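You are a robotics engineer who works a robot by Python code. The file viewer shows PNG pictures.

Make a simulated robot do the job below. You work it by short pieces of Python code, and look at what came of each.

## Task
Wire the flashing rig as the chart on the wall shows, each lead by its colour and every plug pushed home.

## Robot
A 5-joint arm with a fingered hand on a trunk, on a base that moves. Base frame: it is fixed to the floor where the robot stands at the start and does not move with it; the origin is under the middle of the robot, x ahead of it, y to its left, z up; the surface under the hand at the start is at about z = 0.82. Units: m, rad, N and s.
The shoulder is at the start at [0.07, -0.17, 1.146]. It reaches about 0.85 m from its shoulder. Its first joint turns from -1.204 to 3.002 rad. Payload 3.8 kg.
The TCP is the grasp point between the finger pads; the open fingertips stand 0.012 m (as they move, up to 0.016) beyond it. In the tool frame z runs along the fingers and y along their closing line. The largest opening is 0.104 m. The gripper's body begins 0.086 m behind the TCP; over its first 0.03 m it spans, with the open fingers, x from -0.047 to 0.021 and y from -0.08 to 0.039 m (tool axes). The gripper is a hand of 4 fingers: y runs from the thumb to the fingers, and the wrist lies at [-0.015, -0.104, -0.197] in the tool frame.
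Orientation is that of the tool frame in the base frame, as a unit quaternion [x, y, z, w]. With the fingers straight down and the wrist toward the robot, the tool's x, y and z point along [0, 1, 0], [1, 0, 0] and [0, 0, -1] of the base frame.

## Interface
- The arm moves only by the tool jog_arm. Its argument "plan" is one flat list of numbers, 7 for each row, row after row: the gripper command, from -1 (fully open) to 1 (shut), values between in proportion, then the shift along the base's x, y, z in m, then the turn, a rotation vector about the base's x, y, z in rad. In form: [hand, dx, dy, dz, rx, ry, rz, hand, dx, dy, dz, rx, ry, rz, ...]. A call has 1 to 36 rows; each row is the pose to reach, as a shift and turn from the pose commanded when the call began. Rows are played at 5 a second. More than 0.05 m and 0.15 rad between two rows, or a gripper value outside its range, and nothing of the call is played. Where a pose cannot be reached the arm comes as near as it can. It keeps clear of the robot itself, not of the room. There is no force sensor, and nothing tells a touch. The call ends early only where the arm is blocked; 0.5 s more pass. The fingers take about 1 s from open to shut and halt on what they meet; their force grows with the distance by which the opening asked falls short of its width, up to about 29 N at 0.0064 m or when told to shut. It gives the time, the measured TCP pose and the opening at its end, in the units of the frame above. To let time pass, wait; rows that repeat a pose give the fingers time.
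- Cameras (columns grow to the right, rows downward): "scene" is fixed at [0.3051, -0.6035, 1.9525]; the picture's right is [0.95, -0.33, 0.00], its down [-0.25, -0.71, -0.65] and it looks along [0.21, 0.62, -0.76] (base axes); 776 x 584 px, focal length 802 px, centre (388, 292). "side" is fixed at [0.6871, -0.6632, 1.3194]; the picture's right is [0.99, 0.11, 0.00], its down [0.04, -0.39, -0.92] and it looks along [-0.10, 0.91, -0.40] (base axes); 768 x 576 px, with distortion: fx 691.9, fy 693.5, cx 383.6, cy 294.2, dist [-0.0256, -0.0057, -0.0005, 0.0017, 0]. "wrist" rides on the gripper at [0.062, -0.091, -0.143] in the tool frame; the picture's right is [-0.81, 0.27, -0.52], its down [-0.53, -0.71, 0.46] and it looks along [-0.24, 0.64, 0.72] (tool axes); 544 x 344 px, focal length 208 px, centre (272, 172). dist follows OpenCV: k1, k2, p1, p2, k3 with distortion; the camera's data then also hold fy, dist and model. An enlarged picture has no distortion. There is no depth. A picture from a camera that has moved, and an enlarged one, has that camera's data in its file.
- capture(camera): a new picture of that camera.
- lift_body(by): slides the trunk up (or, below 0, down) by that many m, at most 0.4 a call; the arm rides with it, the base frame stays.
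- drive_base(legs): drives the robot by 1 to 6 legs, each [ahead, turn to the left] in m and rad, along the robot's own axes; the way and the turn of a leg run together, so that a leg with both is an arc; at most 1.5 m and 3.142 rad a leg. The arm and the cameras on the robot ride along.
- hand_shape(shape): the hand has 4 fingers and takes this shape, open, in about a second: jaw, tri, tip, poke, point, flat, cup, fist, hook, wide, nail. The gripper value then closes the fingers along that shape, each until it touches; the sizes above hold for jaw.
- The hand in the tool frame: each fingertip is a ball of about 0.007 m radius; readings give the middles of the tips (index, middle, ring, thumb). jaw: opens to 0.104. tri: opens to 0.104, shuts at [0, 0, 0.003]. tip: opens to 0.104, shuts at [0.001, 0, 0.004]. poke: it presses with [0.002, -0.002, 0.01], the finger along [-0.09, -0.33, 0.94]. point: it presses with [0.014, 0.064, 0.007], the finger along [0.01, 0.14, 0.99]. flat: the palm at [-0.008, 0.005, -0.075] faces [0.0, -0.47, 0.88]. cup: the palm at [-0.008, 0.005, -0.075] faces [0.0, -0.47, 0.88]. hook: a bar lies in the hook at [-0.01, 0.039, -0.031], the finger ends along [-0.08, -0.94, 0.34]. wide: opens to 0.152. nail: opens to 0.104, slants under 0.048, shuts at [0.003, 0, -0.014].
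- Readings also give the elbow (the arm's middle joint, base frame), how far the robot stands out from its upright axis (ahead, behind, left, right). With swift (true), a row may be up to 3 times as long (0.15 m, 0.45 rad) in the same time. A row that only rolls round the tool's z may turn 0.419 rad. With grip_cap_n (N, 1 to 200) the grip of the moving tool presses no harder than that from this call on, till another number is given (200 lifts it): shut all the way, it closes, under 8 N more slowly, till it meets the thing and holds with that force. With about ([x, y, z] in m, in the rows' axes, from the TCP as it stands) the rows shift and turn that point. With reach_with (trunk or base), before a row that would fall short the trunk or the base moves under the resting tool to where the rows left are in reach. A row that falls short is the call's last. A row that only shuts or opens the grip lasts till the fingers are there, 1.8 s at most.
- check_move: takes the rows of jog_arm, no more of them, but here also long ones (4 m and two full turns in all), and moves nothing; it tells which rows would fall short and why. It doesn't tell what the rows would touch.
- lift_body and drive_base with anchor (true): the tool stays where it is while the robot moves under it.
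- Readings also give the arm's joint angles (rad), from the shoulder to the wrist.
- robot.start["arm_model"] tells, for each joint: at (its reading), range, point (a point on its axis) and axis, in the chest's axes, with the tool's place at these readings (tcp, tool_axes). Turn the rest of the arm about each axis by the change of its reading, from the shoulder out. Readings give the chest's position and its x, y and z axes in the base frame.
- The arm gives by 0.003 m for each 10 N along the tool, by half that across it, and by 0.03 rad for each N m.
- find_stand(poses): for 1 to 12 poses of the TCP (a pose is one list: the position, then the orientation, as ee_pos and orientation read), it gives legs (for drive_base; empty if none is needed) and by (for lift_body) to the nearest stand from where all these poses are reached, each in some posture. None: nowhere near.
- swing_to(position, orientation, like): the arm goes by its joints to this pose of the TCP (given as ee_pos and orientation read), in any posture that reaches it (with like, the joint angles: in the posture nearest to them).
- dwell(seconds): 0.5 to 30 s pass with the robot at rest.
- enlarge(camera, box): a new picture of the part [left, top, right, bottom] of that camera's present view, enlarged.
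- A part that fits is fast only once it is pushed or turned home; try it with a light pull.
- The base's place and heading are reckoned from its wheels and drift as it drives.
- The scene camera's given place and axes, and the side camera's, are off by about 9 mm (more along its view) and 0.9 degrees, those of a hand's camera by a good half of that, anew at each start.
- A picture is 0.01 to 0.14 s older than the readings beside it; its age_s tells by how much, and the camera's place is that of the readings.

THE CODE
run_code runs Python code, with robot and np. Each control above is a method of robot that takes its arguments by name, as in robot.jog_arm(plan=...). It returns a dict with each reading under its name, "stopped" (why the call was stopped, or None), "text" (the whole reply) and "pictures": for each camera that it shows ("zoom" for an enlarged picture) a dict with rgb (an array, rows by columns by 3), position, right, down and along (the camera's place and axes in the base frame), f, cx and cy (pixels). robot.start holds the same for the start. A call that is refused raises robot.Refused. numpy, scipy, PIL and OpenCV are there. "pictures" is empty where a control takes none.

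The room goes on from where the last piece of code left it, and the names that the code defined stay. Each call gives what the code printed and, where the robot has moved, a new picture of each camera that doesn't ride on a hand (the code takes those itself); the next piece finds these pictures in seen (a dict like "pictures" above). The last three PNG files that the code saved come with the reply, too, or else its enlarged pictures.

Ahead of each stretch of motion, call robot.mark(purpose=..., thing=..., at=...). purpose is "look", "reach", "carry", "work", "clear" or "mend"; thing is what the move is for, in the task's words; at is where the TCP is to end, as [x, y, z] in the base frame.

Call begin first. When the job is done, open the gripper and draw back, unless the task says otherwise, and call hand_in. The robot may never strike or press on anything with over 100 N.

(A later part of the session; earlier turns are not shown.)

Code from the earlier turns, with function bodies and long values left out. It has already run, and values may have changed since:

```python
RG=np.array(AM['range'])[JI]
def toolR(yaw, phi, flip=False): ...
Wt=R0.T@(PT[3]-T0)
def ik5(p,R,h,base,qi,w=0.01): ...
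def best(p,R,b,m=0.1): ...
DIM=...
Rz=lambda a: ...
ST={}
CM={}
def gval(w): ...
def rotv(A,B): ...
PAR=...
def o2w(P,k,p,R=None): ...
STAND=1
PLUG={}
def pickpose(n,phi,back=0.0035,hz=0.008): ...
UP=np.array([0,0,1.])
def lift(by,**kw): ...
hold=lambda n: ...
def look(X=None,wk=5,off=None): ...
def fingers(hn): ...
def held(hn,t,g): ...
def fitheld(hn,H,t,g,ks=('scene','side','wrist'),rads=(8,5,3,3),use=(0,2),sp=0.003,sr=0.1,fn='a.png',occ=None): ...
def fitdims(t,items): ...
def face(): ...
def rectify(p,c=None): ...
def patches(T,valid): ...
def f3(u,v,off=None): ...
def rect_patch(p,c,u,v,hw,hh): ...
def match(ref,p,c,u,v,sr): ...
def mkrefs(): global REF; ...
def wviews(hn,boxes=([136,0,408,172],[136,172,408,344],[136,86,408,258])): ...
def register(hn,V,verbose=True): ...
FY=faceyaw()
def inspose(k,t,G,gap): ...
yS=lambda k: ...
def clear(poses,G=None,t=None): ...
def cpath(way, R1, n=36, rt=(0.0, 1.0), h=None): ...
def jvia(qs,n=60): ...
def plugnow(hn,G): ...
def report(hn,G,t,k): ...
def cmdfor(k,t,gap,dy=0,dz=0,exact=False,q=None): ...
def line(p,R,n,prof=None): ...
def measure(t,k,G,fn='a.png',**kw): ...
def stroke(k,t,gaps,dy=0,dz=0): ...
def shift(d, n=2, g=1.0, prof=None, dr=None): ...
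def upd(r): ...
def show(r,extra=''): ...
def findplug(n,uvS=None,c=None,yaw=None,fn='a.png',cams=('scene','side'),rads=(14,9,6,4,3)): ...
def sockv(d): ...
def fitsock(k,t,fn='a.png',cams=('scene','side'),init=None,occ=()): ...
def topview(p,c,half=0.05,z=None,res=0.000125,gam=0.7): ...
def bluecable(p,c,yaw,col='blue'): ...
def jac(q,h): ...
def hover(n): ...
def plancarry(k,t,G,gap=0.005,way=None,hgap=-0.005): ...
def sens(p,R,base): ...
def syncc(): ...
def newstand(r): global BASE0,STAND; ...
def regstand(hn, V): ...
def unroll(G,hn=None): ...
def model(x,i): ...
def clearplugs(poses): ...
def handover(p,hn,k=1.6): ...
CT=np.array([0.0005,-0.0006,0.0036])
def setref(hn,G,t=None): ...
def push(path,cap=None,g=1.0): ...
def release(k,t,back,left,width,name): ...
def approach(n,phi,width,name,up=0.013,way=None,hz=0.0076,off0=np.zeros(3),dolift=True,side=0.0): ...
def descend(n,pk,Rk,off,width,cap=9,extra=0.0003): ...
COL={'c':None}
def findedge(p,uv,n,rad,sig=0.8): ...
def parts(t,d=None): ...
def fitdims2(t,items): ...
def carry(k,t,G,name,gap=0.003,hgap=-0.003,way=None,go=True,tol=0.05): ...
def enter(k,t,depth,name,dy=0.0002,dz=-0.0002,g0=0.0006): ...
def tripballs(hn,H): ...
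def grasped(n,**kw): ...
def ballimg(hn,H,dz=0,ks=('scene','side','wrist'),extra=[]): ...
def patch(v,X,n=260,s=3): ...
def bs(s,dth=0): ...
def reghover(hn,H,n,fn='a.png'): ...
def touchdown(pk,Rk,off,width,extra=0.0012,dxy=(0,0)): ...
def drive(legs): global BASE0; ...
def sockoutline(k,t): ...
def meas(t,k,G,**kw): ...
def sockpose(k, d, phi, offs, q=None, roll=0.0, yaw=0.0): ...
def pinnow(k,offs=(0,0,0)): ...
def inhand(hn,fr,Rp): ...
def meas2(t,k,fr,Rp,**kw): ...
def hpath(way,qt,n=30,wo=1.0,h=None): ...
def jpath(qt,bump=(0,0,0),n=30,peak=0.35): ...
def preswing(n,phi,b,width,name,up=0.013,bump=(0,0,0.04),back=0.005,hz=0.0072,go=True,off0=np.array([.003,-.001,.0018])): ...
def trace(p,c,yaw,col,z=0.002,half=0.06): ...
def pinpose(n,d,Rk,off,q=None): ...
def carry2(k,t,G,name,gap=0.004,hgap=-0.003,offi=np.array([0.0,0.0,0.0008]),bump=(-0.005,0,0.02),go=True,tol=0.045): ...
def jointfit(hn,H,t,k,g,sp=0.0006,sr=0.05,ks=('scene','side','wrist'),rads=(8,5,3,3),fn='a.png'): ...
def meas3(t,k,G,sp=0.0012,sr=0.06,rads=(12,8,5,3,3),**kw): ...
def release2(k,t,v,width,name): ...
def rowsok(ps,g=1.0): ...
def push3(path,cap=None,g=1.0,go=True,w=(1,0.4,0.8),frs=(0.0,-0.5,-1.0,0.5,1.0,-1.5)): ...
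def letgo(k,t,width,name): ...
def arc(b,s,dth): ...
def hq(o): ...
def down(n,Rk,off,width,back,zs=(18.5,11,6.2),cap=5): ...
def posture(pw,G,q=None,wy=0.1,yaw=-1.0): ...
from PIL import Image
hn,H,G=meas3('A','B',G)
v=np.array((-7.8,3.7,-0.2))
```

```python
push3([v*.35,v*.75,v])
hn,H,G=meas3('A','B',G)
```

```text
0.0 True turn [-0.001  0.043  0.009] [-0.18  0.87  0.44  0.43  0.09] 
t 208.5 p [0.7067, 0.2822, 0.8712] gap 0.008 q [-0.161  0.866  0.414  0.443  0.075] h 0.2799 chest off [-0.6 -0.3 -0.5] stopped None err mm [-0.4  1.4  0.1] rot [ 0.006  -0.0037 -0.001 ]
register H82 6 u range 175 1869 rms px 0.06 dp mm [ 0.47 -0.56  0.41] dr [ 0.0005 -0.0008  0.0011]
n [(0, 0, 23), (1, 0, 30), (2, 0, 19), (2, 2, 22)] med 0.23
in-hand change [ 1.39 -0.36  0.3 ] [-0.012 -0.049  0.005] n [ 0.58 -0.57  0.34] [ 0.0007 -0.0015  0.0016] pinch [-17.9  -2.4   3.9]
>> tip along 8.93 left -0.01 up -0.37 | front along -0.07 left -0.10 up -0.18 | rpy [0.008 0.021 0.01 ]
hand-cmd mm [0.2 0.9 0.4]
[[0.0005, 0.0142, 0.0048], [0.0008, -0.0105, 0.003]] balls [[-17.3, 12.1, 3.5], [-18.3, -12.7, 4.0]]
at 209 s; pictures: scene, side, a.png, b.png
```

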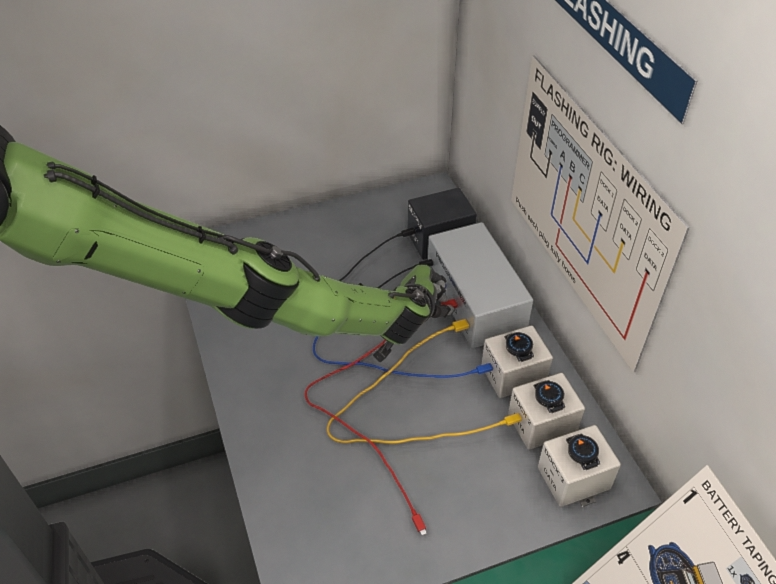

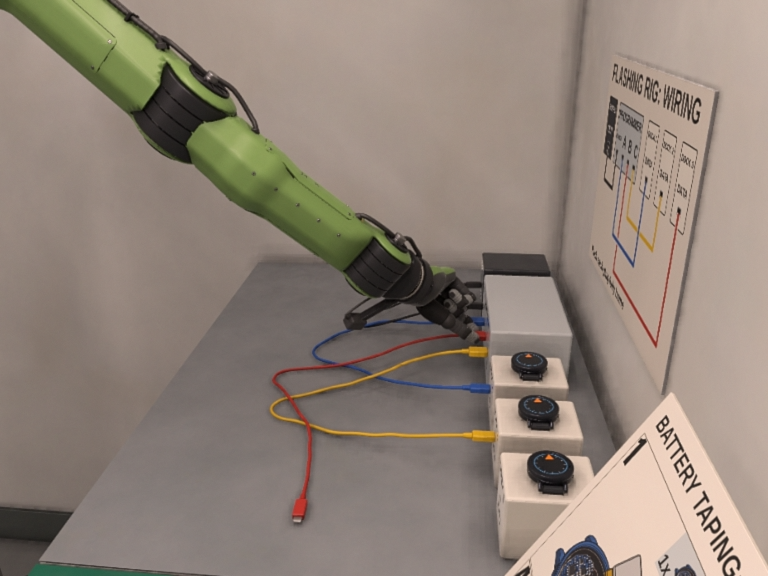

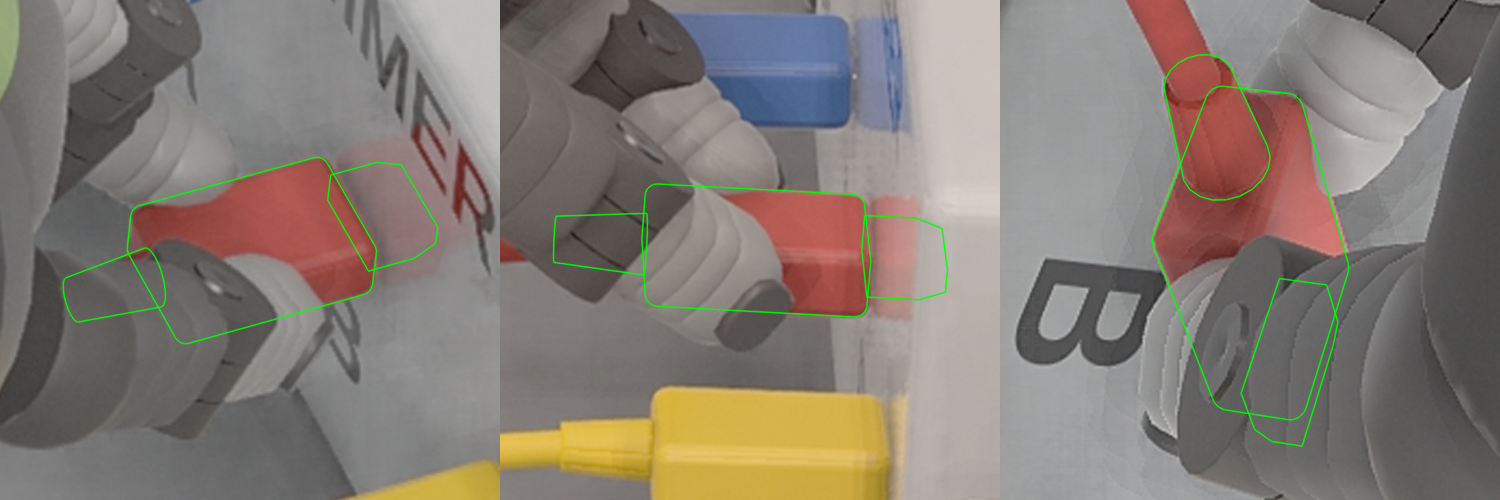

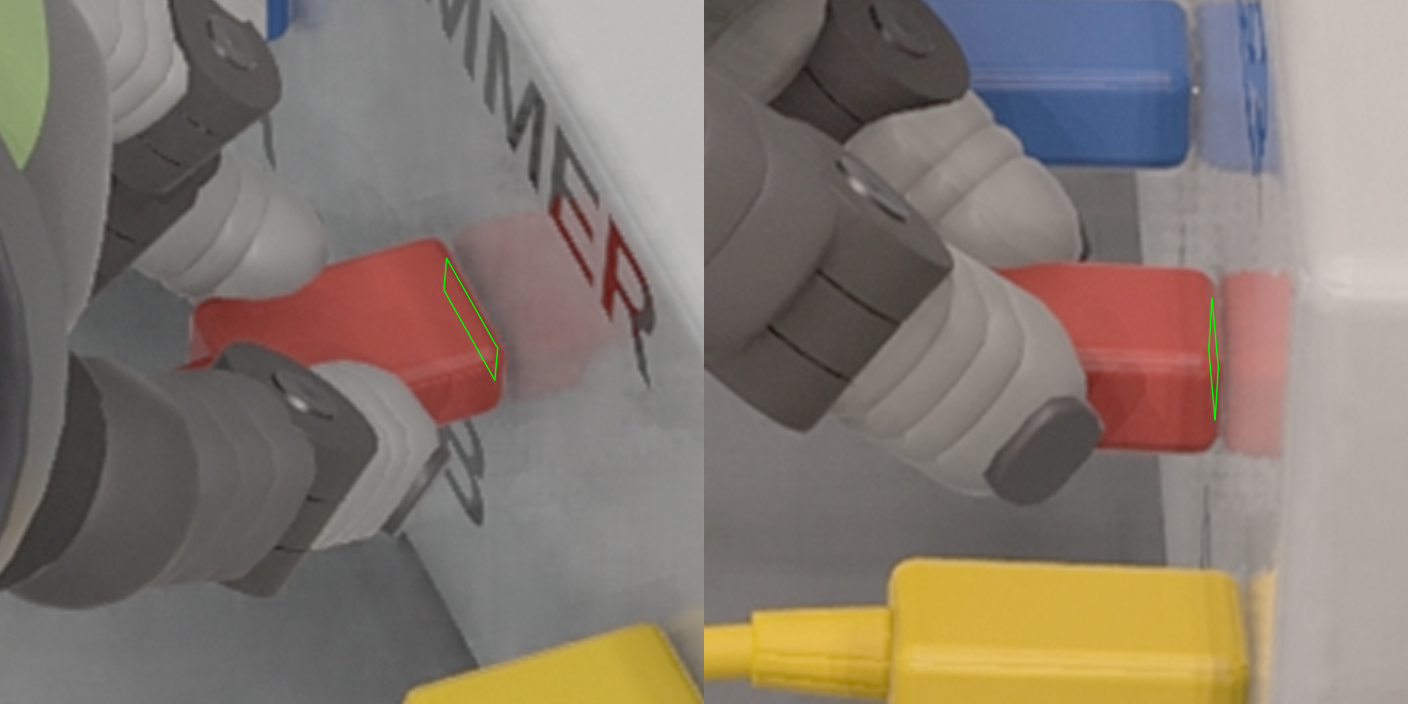

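```python
letgo('B','A',0.023,'wide red plug')
x,ims,V=fitsock('B','A',fn='c.png',cams=('side',))
```

```text
t 210.6 p [0.6997, 0.2808, 0.8905] gap 0.0246 q [-0.374  0.956  0.695  0.302  0.251] h 0.2773 chest off [ 0.3 -1.   0.1] stopped None err mm [-1.4  0.3  1.4] rot [-0.0029  0.0025  0.0025]
B front (along,left,up) mm [-0.   -0.05 -0.21] rpy [0.012 0.007 0.007]
at 211 s; pictures: scene, side, c.png
```

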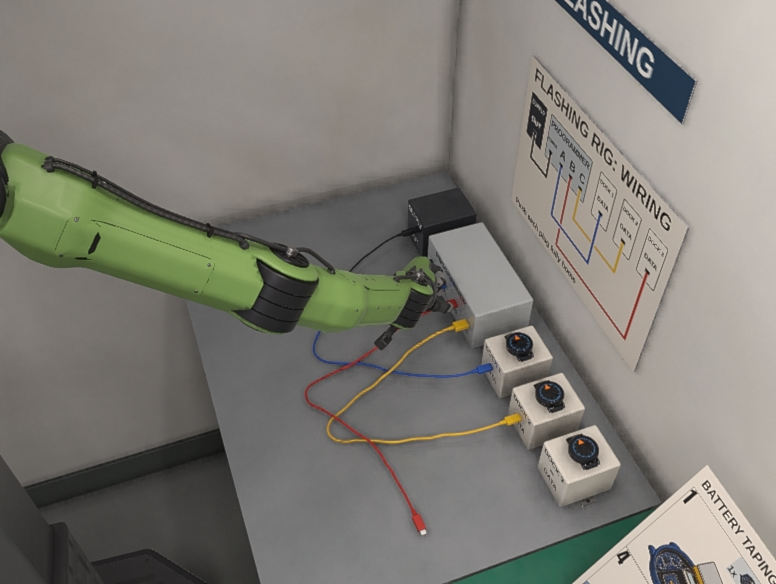

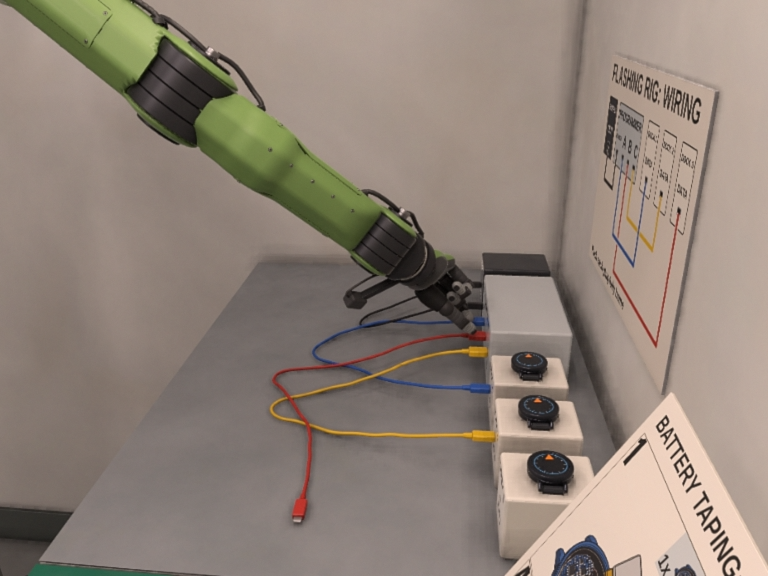

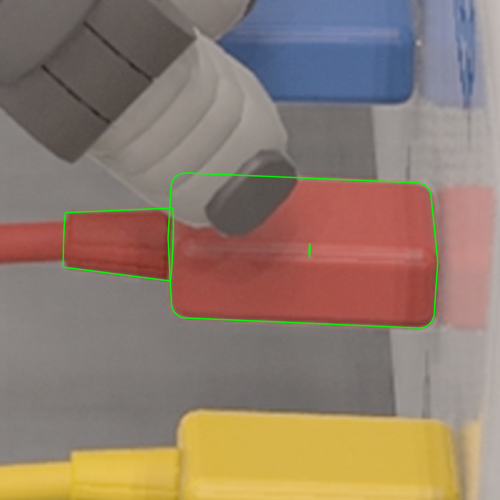

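```python
COL['c']='red'
V=findplug('redC',uvS=[(416.5,516.5),(421.5,529)],rads=(24,14,9,6,4,3))
print(PLUG['redC'],PAR['XD3'],FY)
```

```text
redC (array([ 0.5369, -0.0861,  0.8235]), np.float64(-1.5039097545908122)) moved mm [-3.5 -8.3  0. ] -0.523
(array([ 0.5369, -0.0861,  0.8235]), np.float64(-1.5039097545908122)) [ 0.7456 -0.0929  0.8646] 0.024963370311734092
at 211 s; pictures: a.png
```

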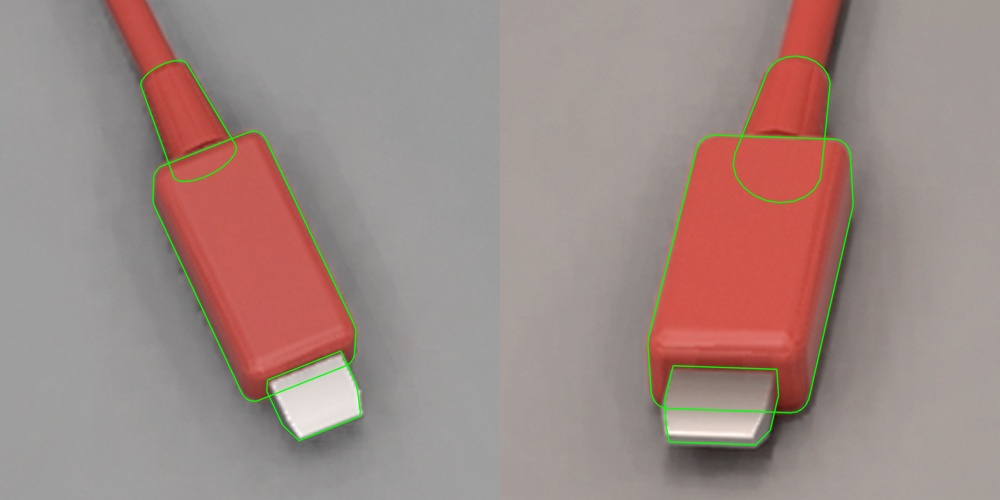

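```python
print(RG)
def gnom(phi,t='C',back=0.006,hz=0.0072):
    R=toolR(0,phi);pin=np.array([-back,0,hz]);p=pin-R@CT;fr=np.array([DIM[t]['L']/2,0,DIM[t]['H']/2])
    return R.T@(fr-p),R.T
for PHI in (0.85,):
  g=gnom(PHI)
  for dth in (-0.3,-0.15,0,0.15,0.3):
    for s in (0.1,0.0,-0.08,-0.16,-0.24,-0.3):
        b=arc(ST['base'],s,dth)
        o=best(*pickpose('redC',PHI,back=0.006),b,0.03);o2=best(*inspose('D3','C',g,-0.004),b,0.03)
        print(PHI,'%5.2f %5.2f'%(s,dth),b.round(3),hq(o),'|',hq(o2))
```

```text
[[-1.1519  2.9671]
 [-0.4014  2.5656]
 [ 0.0349  2.5133]
 [-2.0071  2.0071]
 [-3.002   3.002 ]]
0.85  0.10 -0.30 [-0.037  0.174  1.222] 0.190 q1 -1.10 q4 1.64 q6 -1.29 |                                
0.85  0.00 -0.30 [-0.057  0.076  1.222] 0.192 q1 -0.79 q4 1.64 q6 -1.47 | 0.185 q1 -0.38 q4 0.09 q6  1.09
0.85 -0.08 -0.30 [-0.072 -0.002  1.222] 0.166 q1 -0.56 q4 1.68 q6 -1.63 | 0.213 q1 -0.37 q4 0.39 q6  0.80
0.85 -0.16 -0.30 [-0.088 -0.08   1.222] 0.108 q1 -0.33 q4 1.73 q6 -1.83 | 0.198 q1 -0.40 q4 0.68 q6  0.52
0.85 -0.24 -0.30 [-0.104 -0.158  1.222]                                 | 0.138 q1 -0.47 q4 0.97 q6  0.26
0.85 -0.30 -0.30 [-0.116 -0.217  1.222]                                 | 0.065 q1 -0.54 q4 1.12 q6  0.12
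0.85  0.10 -0.15 [-0.044  0.175  1.372]                                 |                                
0.85  0.00 -0.15 [-0.057  0.076  1.372] 0.230 q1 -0.85 q4 1.47 q6 -1.34 |                                
0.85 -0.08 -0.15 [-0.066 -0.003  1.372] 0.221 q1 -0.65 q4 1.48 q6 -1.48 |                                
0.85 -0.16 -0.15 [-0.076 -0.082  1.372] 0.188 q1 -0.46 q4 1.52 q6 -1.65 | 0.234 q1 -0.27 q4 0.20 q6  0.81
0.85 -0.24 -0.15 [-0.086 -0.162  1.372] 0.125 q1 -0.25 q4 1.59 q6 -1.85 | 0.229 q1 -0.30 q4 0.51 q6  0.52
0.85 -0.30 -0.15 [-0.094 -0.221  1.372]                                 | 0.192 q1 -0.36 q4 0.77 q6  0.29
0.85  0.10  0.00 [-0.052  0.176  1.522]                                 |                                
0.85  0.00  0.00 [-0.057  0.076  1.522] 0.262 q1 -0.87 q4 1.28 q6 -1.20 |                                
0.85 -0.08  0.00 [-0.06  -0.004  1.522] 0.266 q1 -0.68 q4 1.27 q6 -1.33 |                                
0.85 -0.16  0.00 [-0.064 -0.084  1.522] 0.250 q1 -0.52 q4 1.30 q6 -1.48 |                                
0.85 -0.24  0.00 [-0.068 -0.163  1.522] 0.212 q1 -0.35 q4 1.35 q6 -1.65 |                                
0.85 -0.30  0.00 [-0.071 -0.223  1.522] 0.165 q1 -0.21 q4 1.40 q6 -1.80 | 0.256 q1 -0.15 q4 0.20 q6  0.62
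0.85  0.10  0.15 [-0.059  0.176  1.672]                                 |                                
0.85  0.00  0.15 [-0.057  0.076  1.672] 0.290 q1 -0.85 q4 1.05 q6 -1.05 |                                
0.85 -0.08  0.15 [-0.054 -0.004  1.672] 0.305 q1 -0.67 q4 1.02 q6 -1.17 | 0.002 q1  2.82 q4 1.04 q6 -1.83
0.85 -0.16  0.15 [-0.052 -0.083  1.672] 0.301 q1 -0.52 q4 1.04 q6 -1.30 |                                
0.85 -0.24  0.15 [-0.05  -0.163  1.672] 0.280 q1 -0.38 q4 1.08 q6 -1.45 |                                
0.85 -0.30  0.15 [-0.049 -0.223  1.672] 0.250 q1 -0.27 q4 1.12 q6 -1.58 |                                
0.85  0.10  0.30 [-0.067  0.175  1.822] 0.251 q1 -1.08 q4 0.89 q6 -0.75 |                                
0.85  0.00  0.30 [-0.057  0.076  1.822] 0.316 q1 -0.77 q4 0.72 q6 -0.85 |                                
0.85 -0.08  0.30 [-0.049 -0.003  1.822]                                 |                                
0.85 -0.16  0.30 [-0.04  -0.082  1.822]                                 | 0.019 q1  2.89 q4 1.18 q6 -1.81
0.85 -0.24  0.30 [-0.032 -0.162  1.822]                                 |                                
0.85 -0.30  0.30 [-0.026 -0.221  1.822] 0.315 q1 -0.25 q4 0.78 q6 -1.35 |
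at 211 s; pictures: none, as the robot has not moved
```

```python
print({k:v for k,v in ST['r'].items() if k not in('text','pictures')})
for PHI in (0.85,0.9):
  g=gnom(PHI)
  for dth in (-0.18,-0.15,-0.12):
    for s in (-0.21,-0.225,-0.24,-0.255):
        b=arc(ST['base'],s,dth)
        o=best(*pickpose('redC',PHI,back=0.006),b,0.03);pm=inspose('D3','C',g,-0.004);o2=best(*pm,b,0.03)
        print(PHI,'%5.3f %5.2f'%(s,dth),b.round(3),hq(o),'|',hq(o2),sens(*pm,b)[-1] if o2 else '')
w=robot.capture(camera='wrist')['pictures']['wrist']['rgb'];Image.fromarray(w).resize((1088,688)).save('a.png')
```

```text
{'stopped': None, 't': 210.6, 'ee_pos': [0.6997, 0.2808, 0.8905], 'orientation': [-0.05, 0.931, 0.012, 0.361], 'finger_gap': 0.0246, 'shape': 'tip', 'fingertips': [[0.0004, 0.0188, 0.004], [-0.0079, -0.0044, -0.0479], [-0.0245, -0.0071, -0.0565], [-0.0002, -0.0186, 0.0026]], 'joint angles': [-0.374, 0.956, 0.0, 0.695, 0.0, 0.302, 0.251], 'elbow': [0.3897, 0.0783, 1.2326], "joints allow a turn about the tool's z of": [0.0, 0.0], 'trunk travel left (down, up)': [-0.878, 0.062], 'robot x, y, heading': [-0.0572, 0.0776, 1.526], 'stands out': [0.284, 0.272, 0.309, 0.765], 'chest position': [-0.0563, 0.0741, 1.423], 'chest axes': [[0.0489, 0.9988, 0.0002], [-0.9988, 0.0489, 0.0002], [0.0002, -0.0002, 1.0]]}
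0.85 -0.210 -0.18 [-0.086 -0.131  1.342] 0.136 q1 -0.30 q4 1.60 q6 -1.81 | 0.227 q1 -0.31 q4 0.49 q6  0.56 rad/10mm 0.051
0.85 -0.225 -0.18 [-0.088 -0.146  1.342] 0.121 q1 -0.26 q4 1.62 q6 -1.85 | 0.223 q1 -0.32 q4 0.55 q6  0.51 rad/10mm 0.049
0.85 -0.240 -0.18 [-0.09  -0.161  1.342] 0.103 q1 -0.21 q4 1.63 q6 -1.90 | 0.216 q1 -0.33 q4 0.61 q6  0.45 rad/10mm 0.047
0.85 -0.255 -0.18 [-0.092 -0.176  1.342] 0.084 q1 -0.16 q4 1.65 q6 -1.94 | 0.207 q1 -0.35 q4 0.68 q6  0.40 rad/10mm 0.045
0.85 -0.210 -0.15 [-0.082 -0.132  1.372] 0.154 q1 -0.33 q4 1.56 q6 -1.77 | 0.236 q1 -0.28 q4 0.39 q6  0.63 rad/10mm 0.054
0.85 -0.225 -0.15 [-0.084 -0.147  1.372] 0.140 q1 -0.29 q4 1.57 q6 -1.81 | 0.233 q1 -0.29 q4 0.45 q6  0.57 rad/10mm 0.053
0.85 -0.240 -0.15 [-0.086 -0.162  1.372] 0.125 q1 -0.25 q4 1.59 q6 -1.85 | 0.229 q1 -0.30 q4 0.51 q6  0.52 rad/10mm 0.051
0.85 -0.255 -0.15 [-0.088 -0.177  1.372] 0.108 q1 -0.20 q4 1.60 q6 -1.89 | 0.223 q1 -0.31 q4 0.57 q6  0.46 rad/10mm 0.048
0.85 -0.210 -0.12 [-0.079 -0.132  1.402] 0.170 q1 -0.35 q4 1.51 q6 -1.73 | 0.241 q1 -0.25 q4 0.29 q6  0.69 rad/10mm 0.056
0.85 -0.225 -0.12 [-0.081 -0.147  1.402] 0.158 q1 -0.31 q4 1.53 q6 -1.77 | 0.241 q1 -0.26 q4 0.34 q6  0.63 rad/10mm 0.056
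0.85 -0.240 -0.12 [-0.083 -0.162  1.402] 0.145 q1 -0.27 q4 1.54 q6 -1.81 | 0.239 q1 -0.26 q4 0.40 q6  0.58 rad/10mm 0.055
0.85 -0.255 -0.12 [-0.084 -0.177  1.402] 0.130 q1 -0.23 q4 1.55 q6 -1.85 | 0.235 q1 -0.27 q4 0.46 q6  0.52 rad/10mm 0.052
0.9 -0.210 -0.18 [-0.086 -0.131  1.342] 0.114 q1 -0.29 q4 1.64 q6 -1.88 | 0.236 q1 -0.22 q4 0.39 q6  0.62 rad/10mm 0.055
0.9 -0.225 -0.18 [-0.088 -0.146  1.342] 0.098 q1 -0.25 q4 1.65 q6 -1.92 | 0.233 q1 -0.23 q4 0.45 q6  0.56 rad/10mm 0.053
0.9 -0.240 -0.18 [-0.09  -0.161  1.342] 0.079 q1 -0.20 q4 1.67 q6 -1.97 | 0.229 q1 -0.24 q4 0.51 q6  0.50 rad/10mm 0.051
0.9 -0.255 -0.18 [-0.092 -0.176  1.342]                                 | 0.222 q1 -0.25 q4 0.57 q6  0.45 rad/10mm 0.047
0.9 -0.210 -0.15 [-0.082 -0.132  1.372] 0.134 q1 -0.32 q4 1.59 q6 -1.84 | 0.242 q1 -0.19 q4 0.28 q6  0.68 rad/10mm 0.057
0.9 -0.225 -0.15 [-0.084 -0.147  1.372] 0.119 q1 -0.28 q4 1.61 q6 -1.88 | 0.241 q1 -0.20 q4 0.34 q6  0.63 rad/10mm 0.057
0.9 -0.240 -0.15 [-0.086 -0.162  1.372] 0.102 q1 -0.24 q4 1.62 q6 -1.92 | 0.239 q1 -0.20 q4 0.40 q6  0.57 rad/10mm 0.056
0.9 -0.255 -0.15 [-0.088 -0.177  1.372] 0.083 q1 -0.19 q4 1.64 q6 -1.97 | 0.235 q1 -0.21 q4 0.46 q6  0.52 rad/10mm 0.053
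0.9 -0.210 -0.12 [-0.079 -0.132  1.402] 0.151 q1 -0.35 q4 1.55 q6 -1.80 | 0.244 q1 -0.17 q4 0.17 q6  0.75 rad/10mm 0.053
0.9 -0.225 -0.12 [-0.081 -0.147  1.402] 0.138 q1 -0.31 q4 1.56 q6 -1.84 | 0.245 q1 -0.17 q4 0.23 q6  0.69 rad/10mm 0.057
0.9 -0.240 -0.12 [-0.083 -0.162  1.402] 0.124 q1 -0.27 q4 1.58 q6 -1.88 | 0.245 q1 -0.17 q4 0.28 q6  0.64 rad/10mm 0.059
0.9 -0.255 -0.12 [-0.084 -0.177  1.402] 0.107 q1 -0.22 q4 1.59 q6 -1.92 | 0.244 q1 -0.17 q4 0.34 q6  0.58 rad/10mm 0.059
at 211 s; pictures: a.png
```

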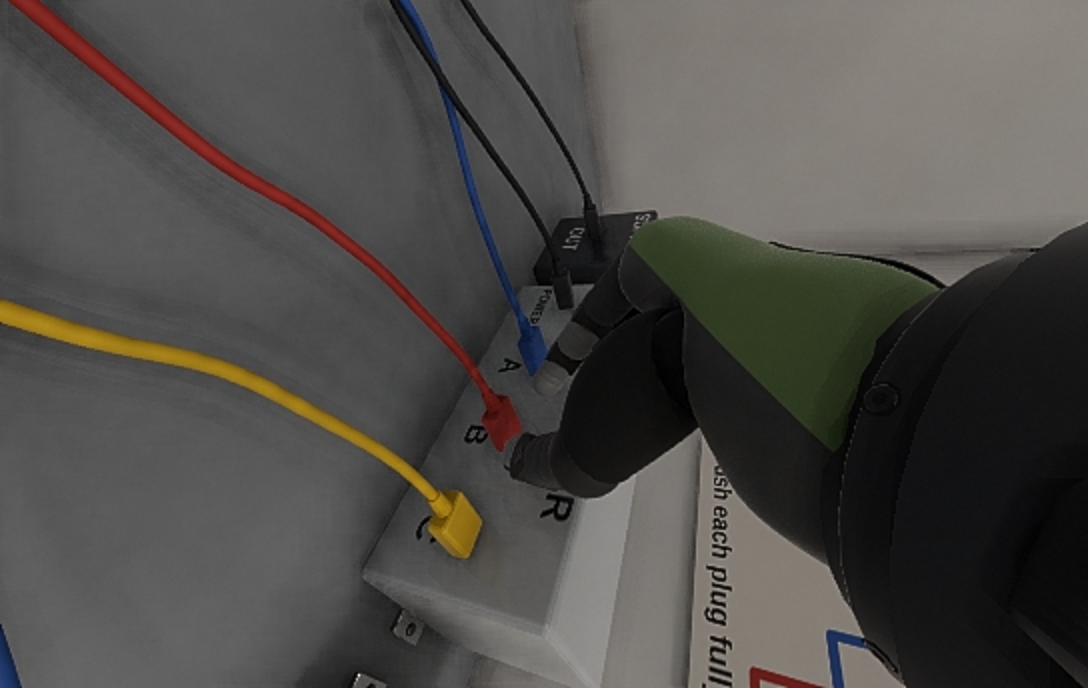

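```python
PHI=0.85;LEG=[-0.24,-0.15];b=arc(ST['base'],*LEG);n='redC'
hT,poses=preswing(n,PHI,b,0.022,'narrow red plug',back=0.006,off0=np.array([0,0,.0005]),up=0.015,bump=(-0.02,0,0.03),go=False)
print(hpath.Q[[0,10,20,-1]].round(2))
print(np.array([np.r_[o2w(PAR,STAND,p+R@Wt),o2w(PAR,STAND,p+R@np.array([0.062,-0.091,-0.143]))] for p,R in poses])[::2].round(3))
print(rowsok(poses,gval(0.022)))
```

```text
([-0.25, 0.89, 1.59, -1.85, 0.97], 0.124) 15 0.09696041767405161 ((np.float64(0.0198), 0, 1, 1), (np.float64(0.0633), 0, 0)) (0.0144, 0, 1, 'B')
[[0.707 0.269 0.89 ]
 [0.686 0.279 0.909]
 [0.667 0.28  0.922]
 [0.649 0.279 0.933]
 [0.63  0.275 0.945]
 [0.605 0.268 0.96 ]
 [0.574 0.257 0.981]
 [0.555 0.25  0.995]]
[[-0.38  0.96  0.69  0.31  0.26]
 [-0.57  1.08  1.25 -0.46  0.51]
 [-0.34  0.96  1.46 -1.31  0.69]
 [-0.25  0.91  1.62 -1.89  0.96]]
[[0.592 0.165 1.056 0.569 0.174 0.964]
 [0.554 0.213 1.081 0.534 0.214 0.988]
 [0.513 0.254 1.087 0.5   0.254 0.993]
 [0.487 0.287 1.092 0.478 0.291 0.997]
 [0.469 0.317 1.1   0.464 0.324 1.005]
 [0.453 0.341 1.111 0.453 0.352 1.016]
 [0.432 0.36  1.125 0.44  0.371 1.031]
 [0.42  0.367 1.134 0.433 0.378 1.041]]
(True, 'every row is in reach\nfingertips at the last pose, as now bent (base frame): [[0.565, 0.266, 0.995], [0.534, 0')
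at 211 s; pictures: scene, side
```

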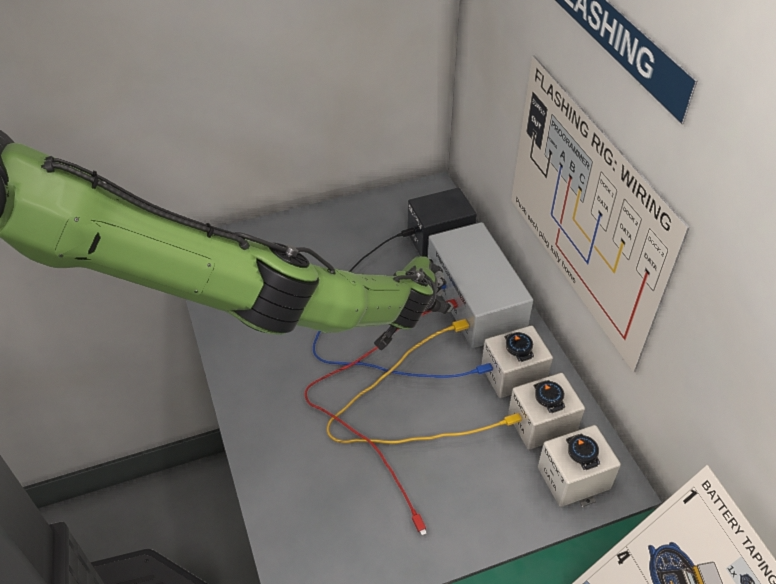

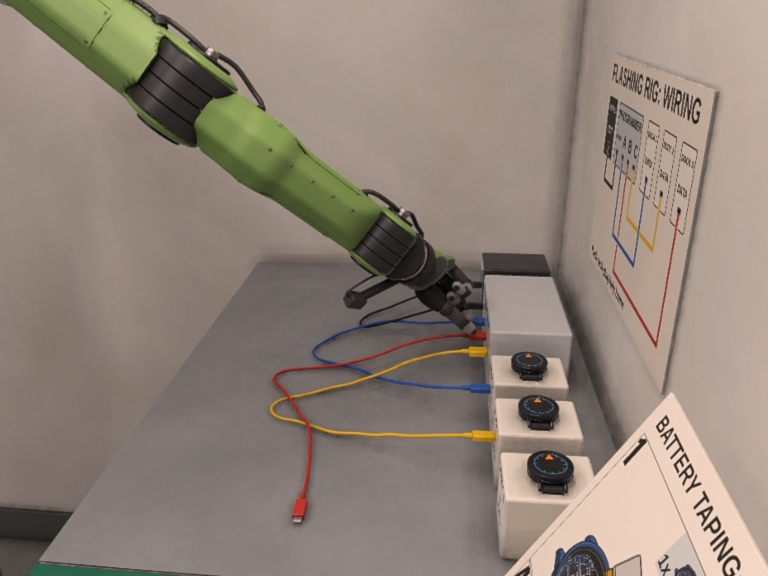

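```python
hT,poses=preswing(n,PHI,b,0.022,'narrow red plug',back=0.006,off0=np.array([0,0,.0005]),up=0.015,bump=(-0.02,0,0.03))
w=robot.capture(camera='wrist')['pictures']['wrist'];Image.fromarray(w['rgb']).resize((1088,688)).save('a.png');print({k:v for k,v in w.items() if k!='rgb'})
```

```text
([-0.25, 0.89, 1.59, -1.85, 0.97], 0.124) 15 0.09696041767405161 ((np.float64(0.0198), 0, 1, 1), (np.float64(0.0633), 0, 0)) (0.0144, 0, 1, 'B')
[[0.707 0.269 0.89 ]
 [0.686 0.279 0.909]
 [0.667 0.28  0.922]
 [0.649 0.279 0.933]
 [0.63  0.275 0.945]
 [0.605 0.268 0.96 ]
 [0.574 0.257 0.981]
 [0.555 0.25  0.995]]
t 214.6 p [0.5471, 0.2649, 0.9999] gap 0.0234 q [-0.246  0.913  1.616 -1.888  0.962] h 0.2773 chest off [ 0.4 -0.8  0. ] stopped None err mm [1.2 1.6 2.7] rot [ 0.0027 -0.0011  0.0002]
q want [-0.251  0.91   1.622 -1.894  0.964]
{'position': array([0.4216, 0.3869, 1.0423]), 'right': array([ 0.282 , -0.0617,  0.9574]), 'down': array([-0.524 , -0.8458,  0.0998]), 'along': array([ 0.8036, -0.5299, -0.2709]), 'f': 207.8, 'cx': 272.0, 'cy': 172.0, 'age_s': 0.03}
at 215 s; pictures: scene, side, a.png
```

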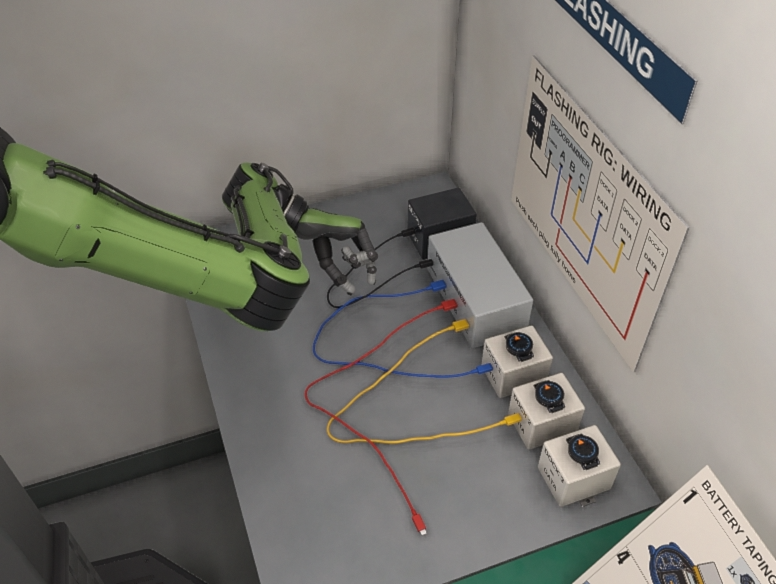

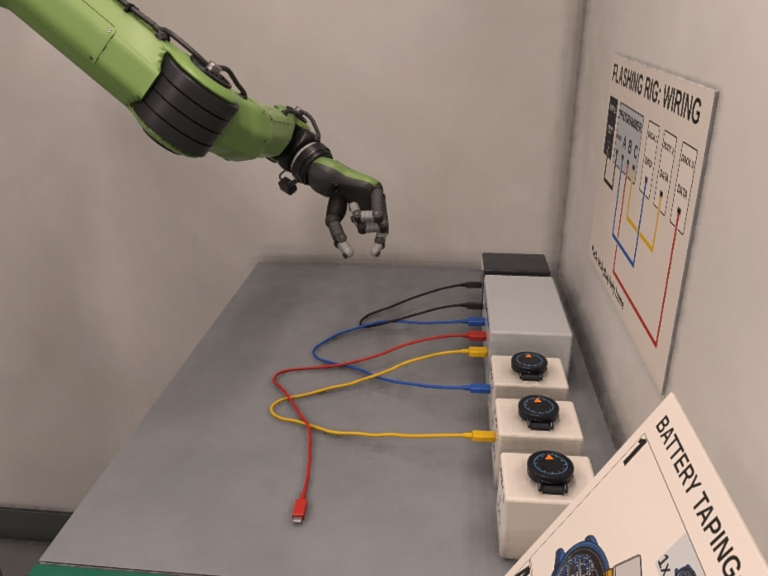

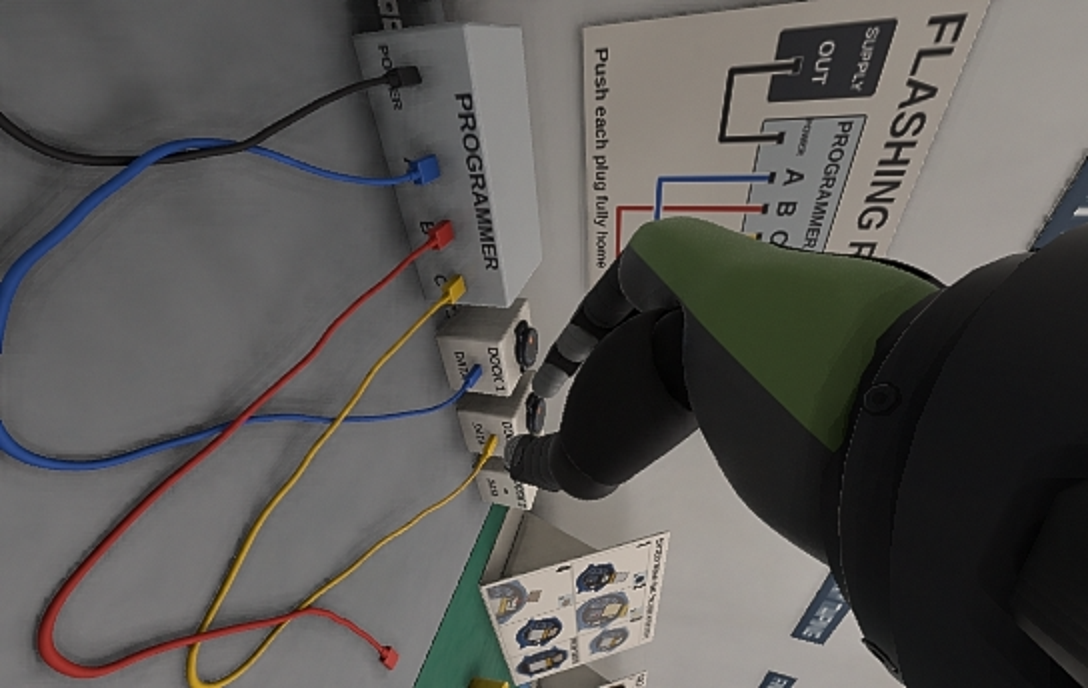

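```python
drive([LEG])
hn,H=look();H['V']=wviews(hn);
try:
    regstand(hn,H['V'])
except Exception as e: print('regstand',e)
pk,Rk=pickpose(n,PHI,back=0.006,hz=0.0072);print(pk,CM['p'],rotv(Rk,CM['R']),ST['h'],hq(best(pk,Rk,ST['base'],0.03)))
```

```text
None [-0.089, -0.1689, 1.375] 216.9
cmd - reading mm [ 1.1  0.7 -0.5]
stand [ 0.0094 -0.0191 -0.026 ] change [ 0.0039 -0.0058  0.0019] n 19 rms 0.03 [ 0.0001 -0.0001  0.     -0.0001 -0.0006 -0.0002]
[ 0.5329 -0.0609  0.8297] [ 0.5381 -0.0712  0.9984] [ 0.0137  0.019  -0.0039] 0.27790000000000004 0.109 q1 -0.21 q4 1.62 q6 -1.90
at 217 s; pictures: scene, side, 1028_zoom.png, 1029_zoom.png, 1030_zoom.png
```

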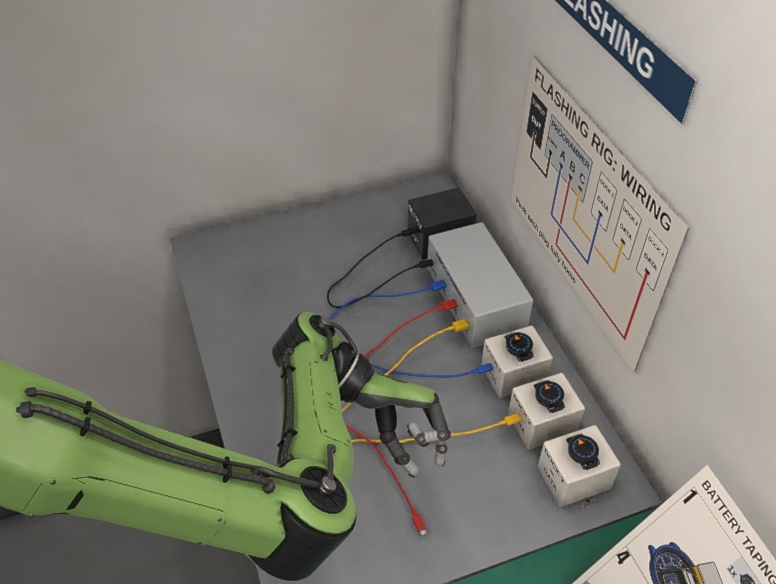

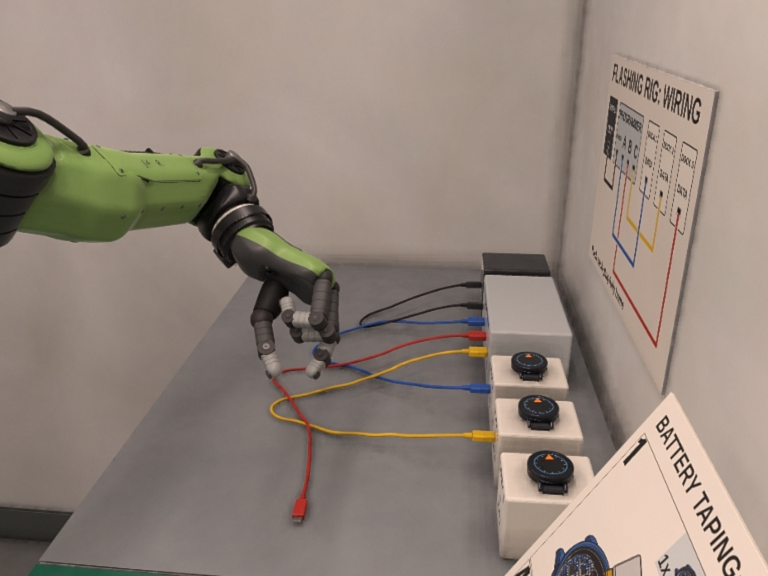

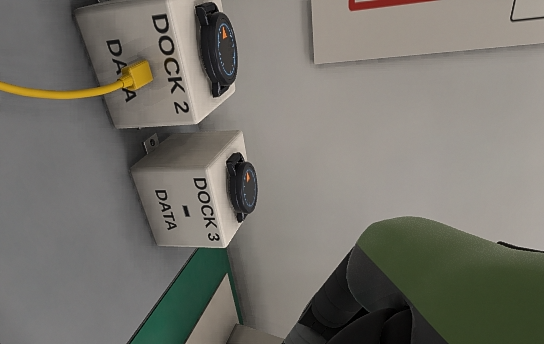

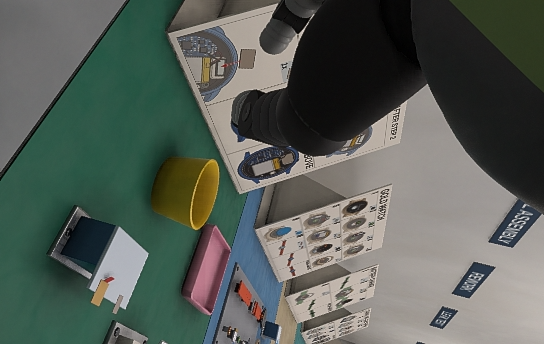

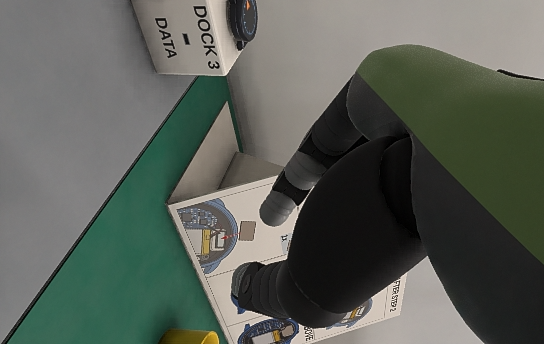

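```python
for h in (0.11,0.12,0.125,0.13):
    for dz in (0,0.012):
        q,e,er=ik5(pk+dz*UP,Rk,h,ST['base'],ST['q']);print(h,dz,q.round(2),(Rz(PLUG[n][1]).T@er).round(3),e.round(4))
```

```text
0.11 0 [-0.21  0.89  1.62 -1.9   0.94] [-0.001  0.001 -0.   ] [ 0. -0.  0.]
0.11 0.012 [-0.22  0.91  1.64 -1.93  0.94] [ 0.012 -0.014 -0.   ] [-0.  0. -0.]
0.12 0 [-0.21  0.88  1.59 -1.87  0.95] [-0.012  0.013 -0.   ] [ 0. -0.  0.]
0.12 0.012 [-0.21  0.9   1.62 -1.91  0.94] [ 0.001 -0.001  0.   ] [-0.  0. -0.]
0.125 0 [-0.21  0.87  1.58 -1.86  0.95] [-0.017  0.02  -0.001] [ 0. -0.  0.]
0.125 0.012 [-0.21  0.89  1.61 -1.89  0.94] [-0.004  0.005 -0.   ] [ 0. -0.  0.]
0.13 0 [-0.21  0.87  1.57 -1.84  0.95] [-0.023  0.026 -0.001] [ 0. -0.  0.]
0.13 0.012 [-0.21  0.88  1.6  -1.88  0.95] [-0.01   0.011 -0.   ] [ 0. -0.  0.]
at 217 s; pictures: none, as the robot has not moved
```

```python
lift(pk[2]+0.015-CM['p'][2])
BASE0=ST['braw'];ST['base']=BASE0;print(BASE0,ST['r']['elbow'])
hn,H=look();H['V']=wviews(hn)
try:
    regstand(hn,H['V']);register(hn,H['V'])
except Exception as e: print('regstand',e)
off=reghover(hn,H,n)
```

```text
t 219.1 p [0.5376, -0.0713, 0.8427] gap 0.0234 q [-0.246  0.909  1.614 -1.885  0.962] h 0.1256 chest off [-0.2  2.9 -0.2] stopped None err mm [-0.5 -0.1 -2. ] rot [0.0006 0.0019 0.0008]
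(np.float64(-0.08776215999999999), np.float64(-0.16492376), np.float64(1.3712827908211076)) [0.3489, -0.206, 1.064]
stand [ 0.0092 -0.0187 -0.0269] change [-0.0002  0.0004 -0.0009] n 15 rms 0.04 [-0.      0.      0.0012 -0.0012 -0.0036 -0.    ]
register H84 15 u range 3304 4166 rms px 0.04 dp mm [-0.01  0.01  1.25] dr [-0.0012 -0.0035 -0.    ]
n [(0, 0, 82), (0, 2, 29)] med 0.25
n [0.21 0.65 1.65] [-0.0006 -0.0013 -0.0036]
hand-cmd mm [-0.3  0.5 -0.3] [ 0.      0.0006 -0.0028]
at 219 s; pictures: scene, side, a.png
```

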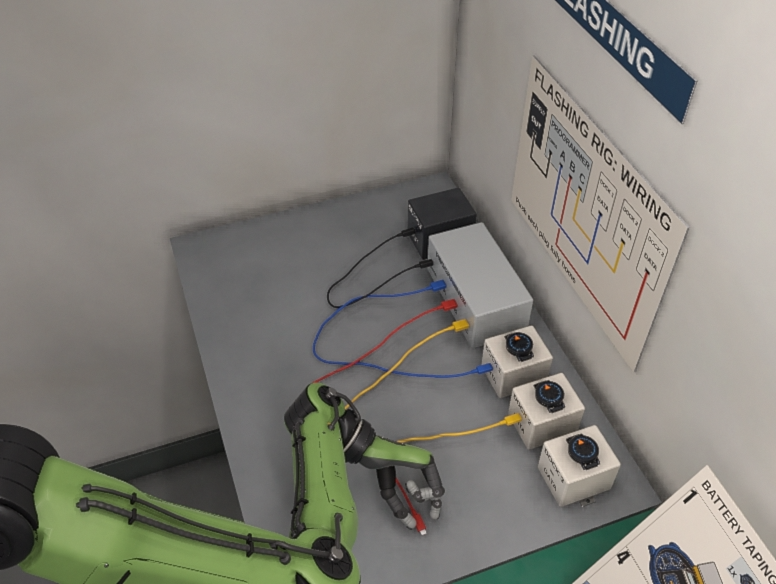

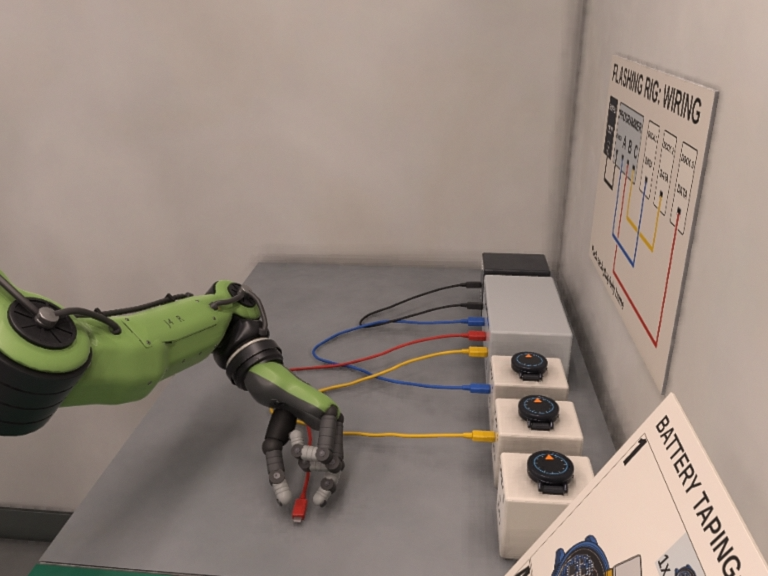

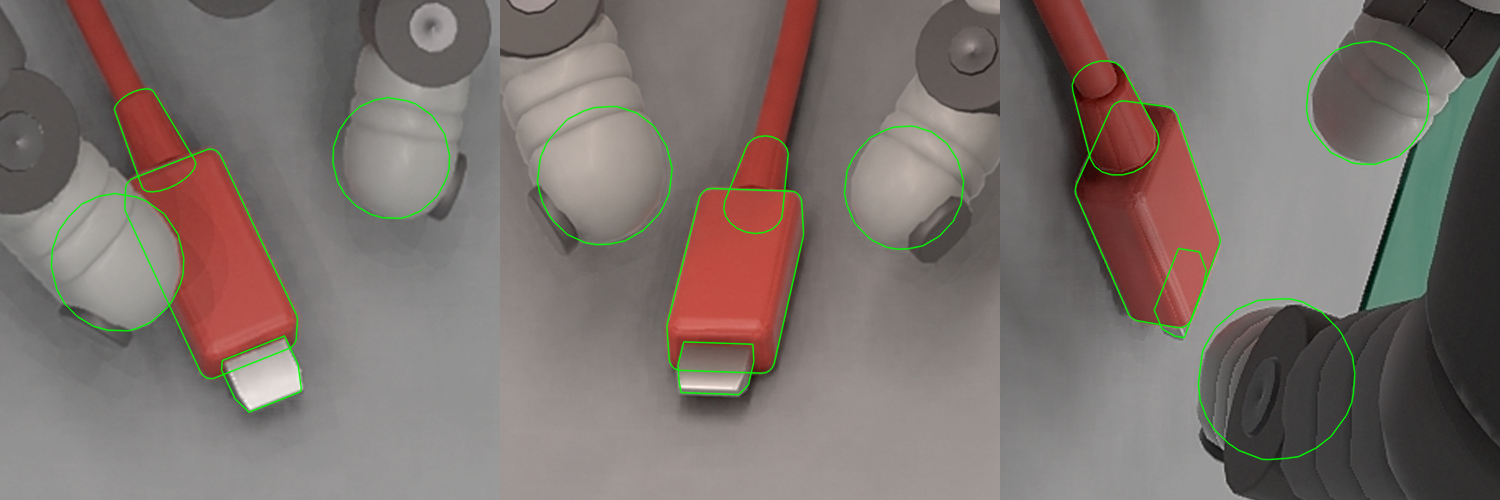

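```python
pk,Rk=pickpose(n,PHI,back=0.006,hz=0.0072)
hn,H=down(n,Rk,off,0.022,6.5,cap=5)
```

```text
from [ 3.7  3.7 18.1]
[-3.5  1.1 18.5] [ 0.001 -0.006  0.   ] [-0.23  0.9   1.61 -1.88  0.95]
[-6.5  0.  11. ] [-0.003  0.015 -0.   ] [-0.22  0.88  1.59 -1.86  0.96]
[-6.5  0.   6.2] [-0.005  0.024 -0.001] [-0.22  0.88  1.59 -1.85  0.97]
t 220.2 p [0.5341, -0.0605, 0.8302] gap 0.0237 q [-0.218  0.878  1.583 -1.848  0.958] h 0.1256 chest off [-0.2  0.   0. ] stopped None err mm [0.5 1.  1.1] rot [-0.0028  0.0019  0.0039]
register H85 9 u range 3304 4006 rms px 0.06 dp mm [-0.15 -1.23  0.08] dr [-0.0005 -0.0006 -0.0026]
n [(0, 0, 47), (0, 2, 27)] med 0.22
n [-0.06 -0.95  0.18] [-0.0003 -0.0001 -0.0041]
hand-cmd mm [0.4 0.1 1.3] [-0.0031  0.0019 -0.0002]
balls in plug frame (z over bench) [array([-5.7, 20.6,  7.4]), array([ -6.1, -17.3,   8.3])]
at 220 s; pictures: scene, side, a.png
```

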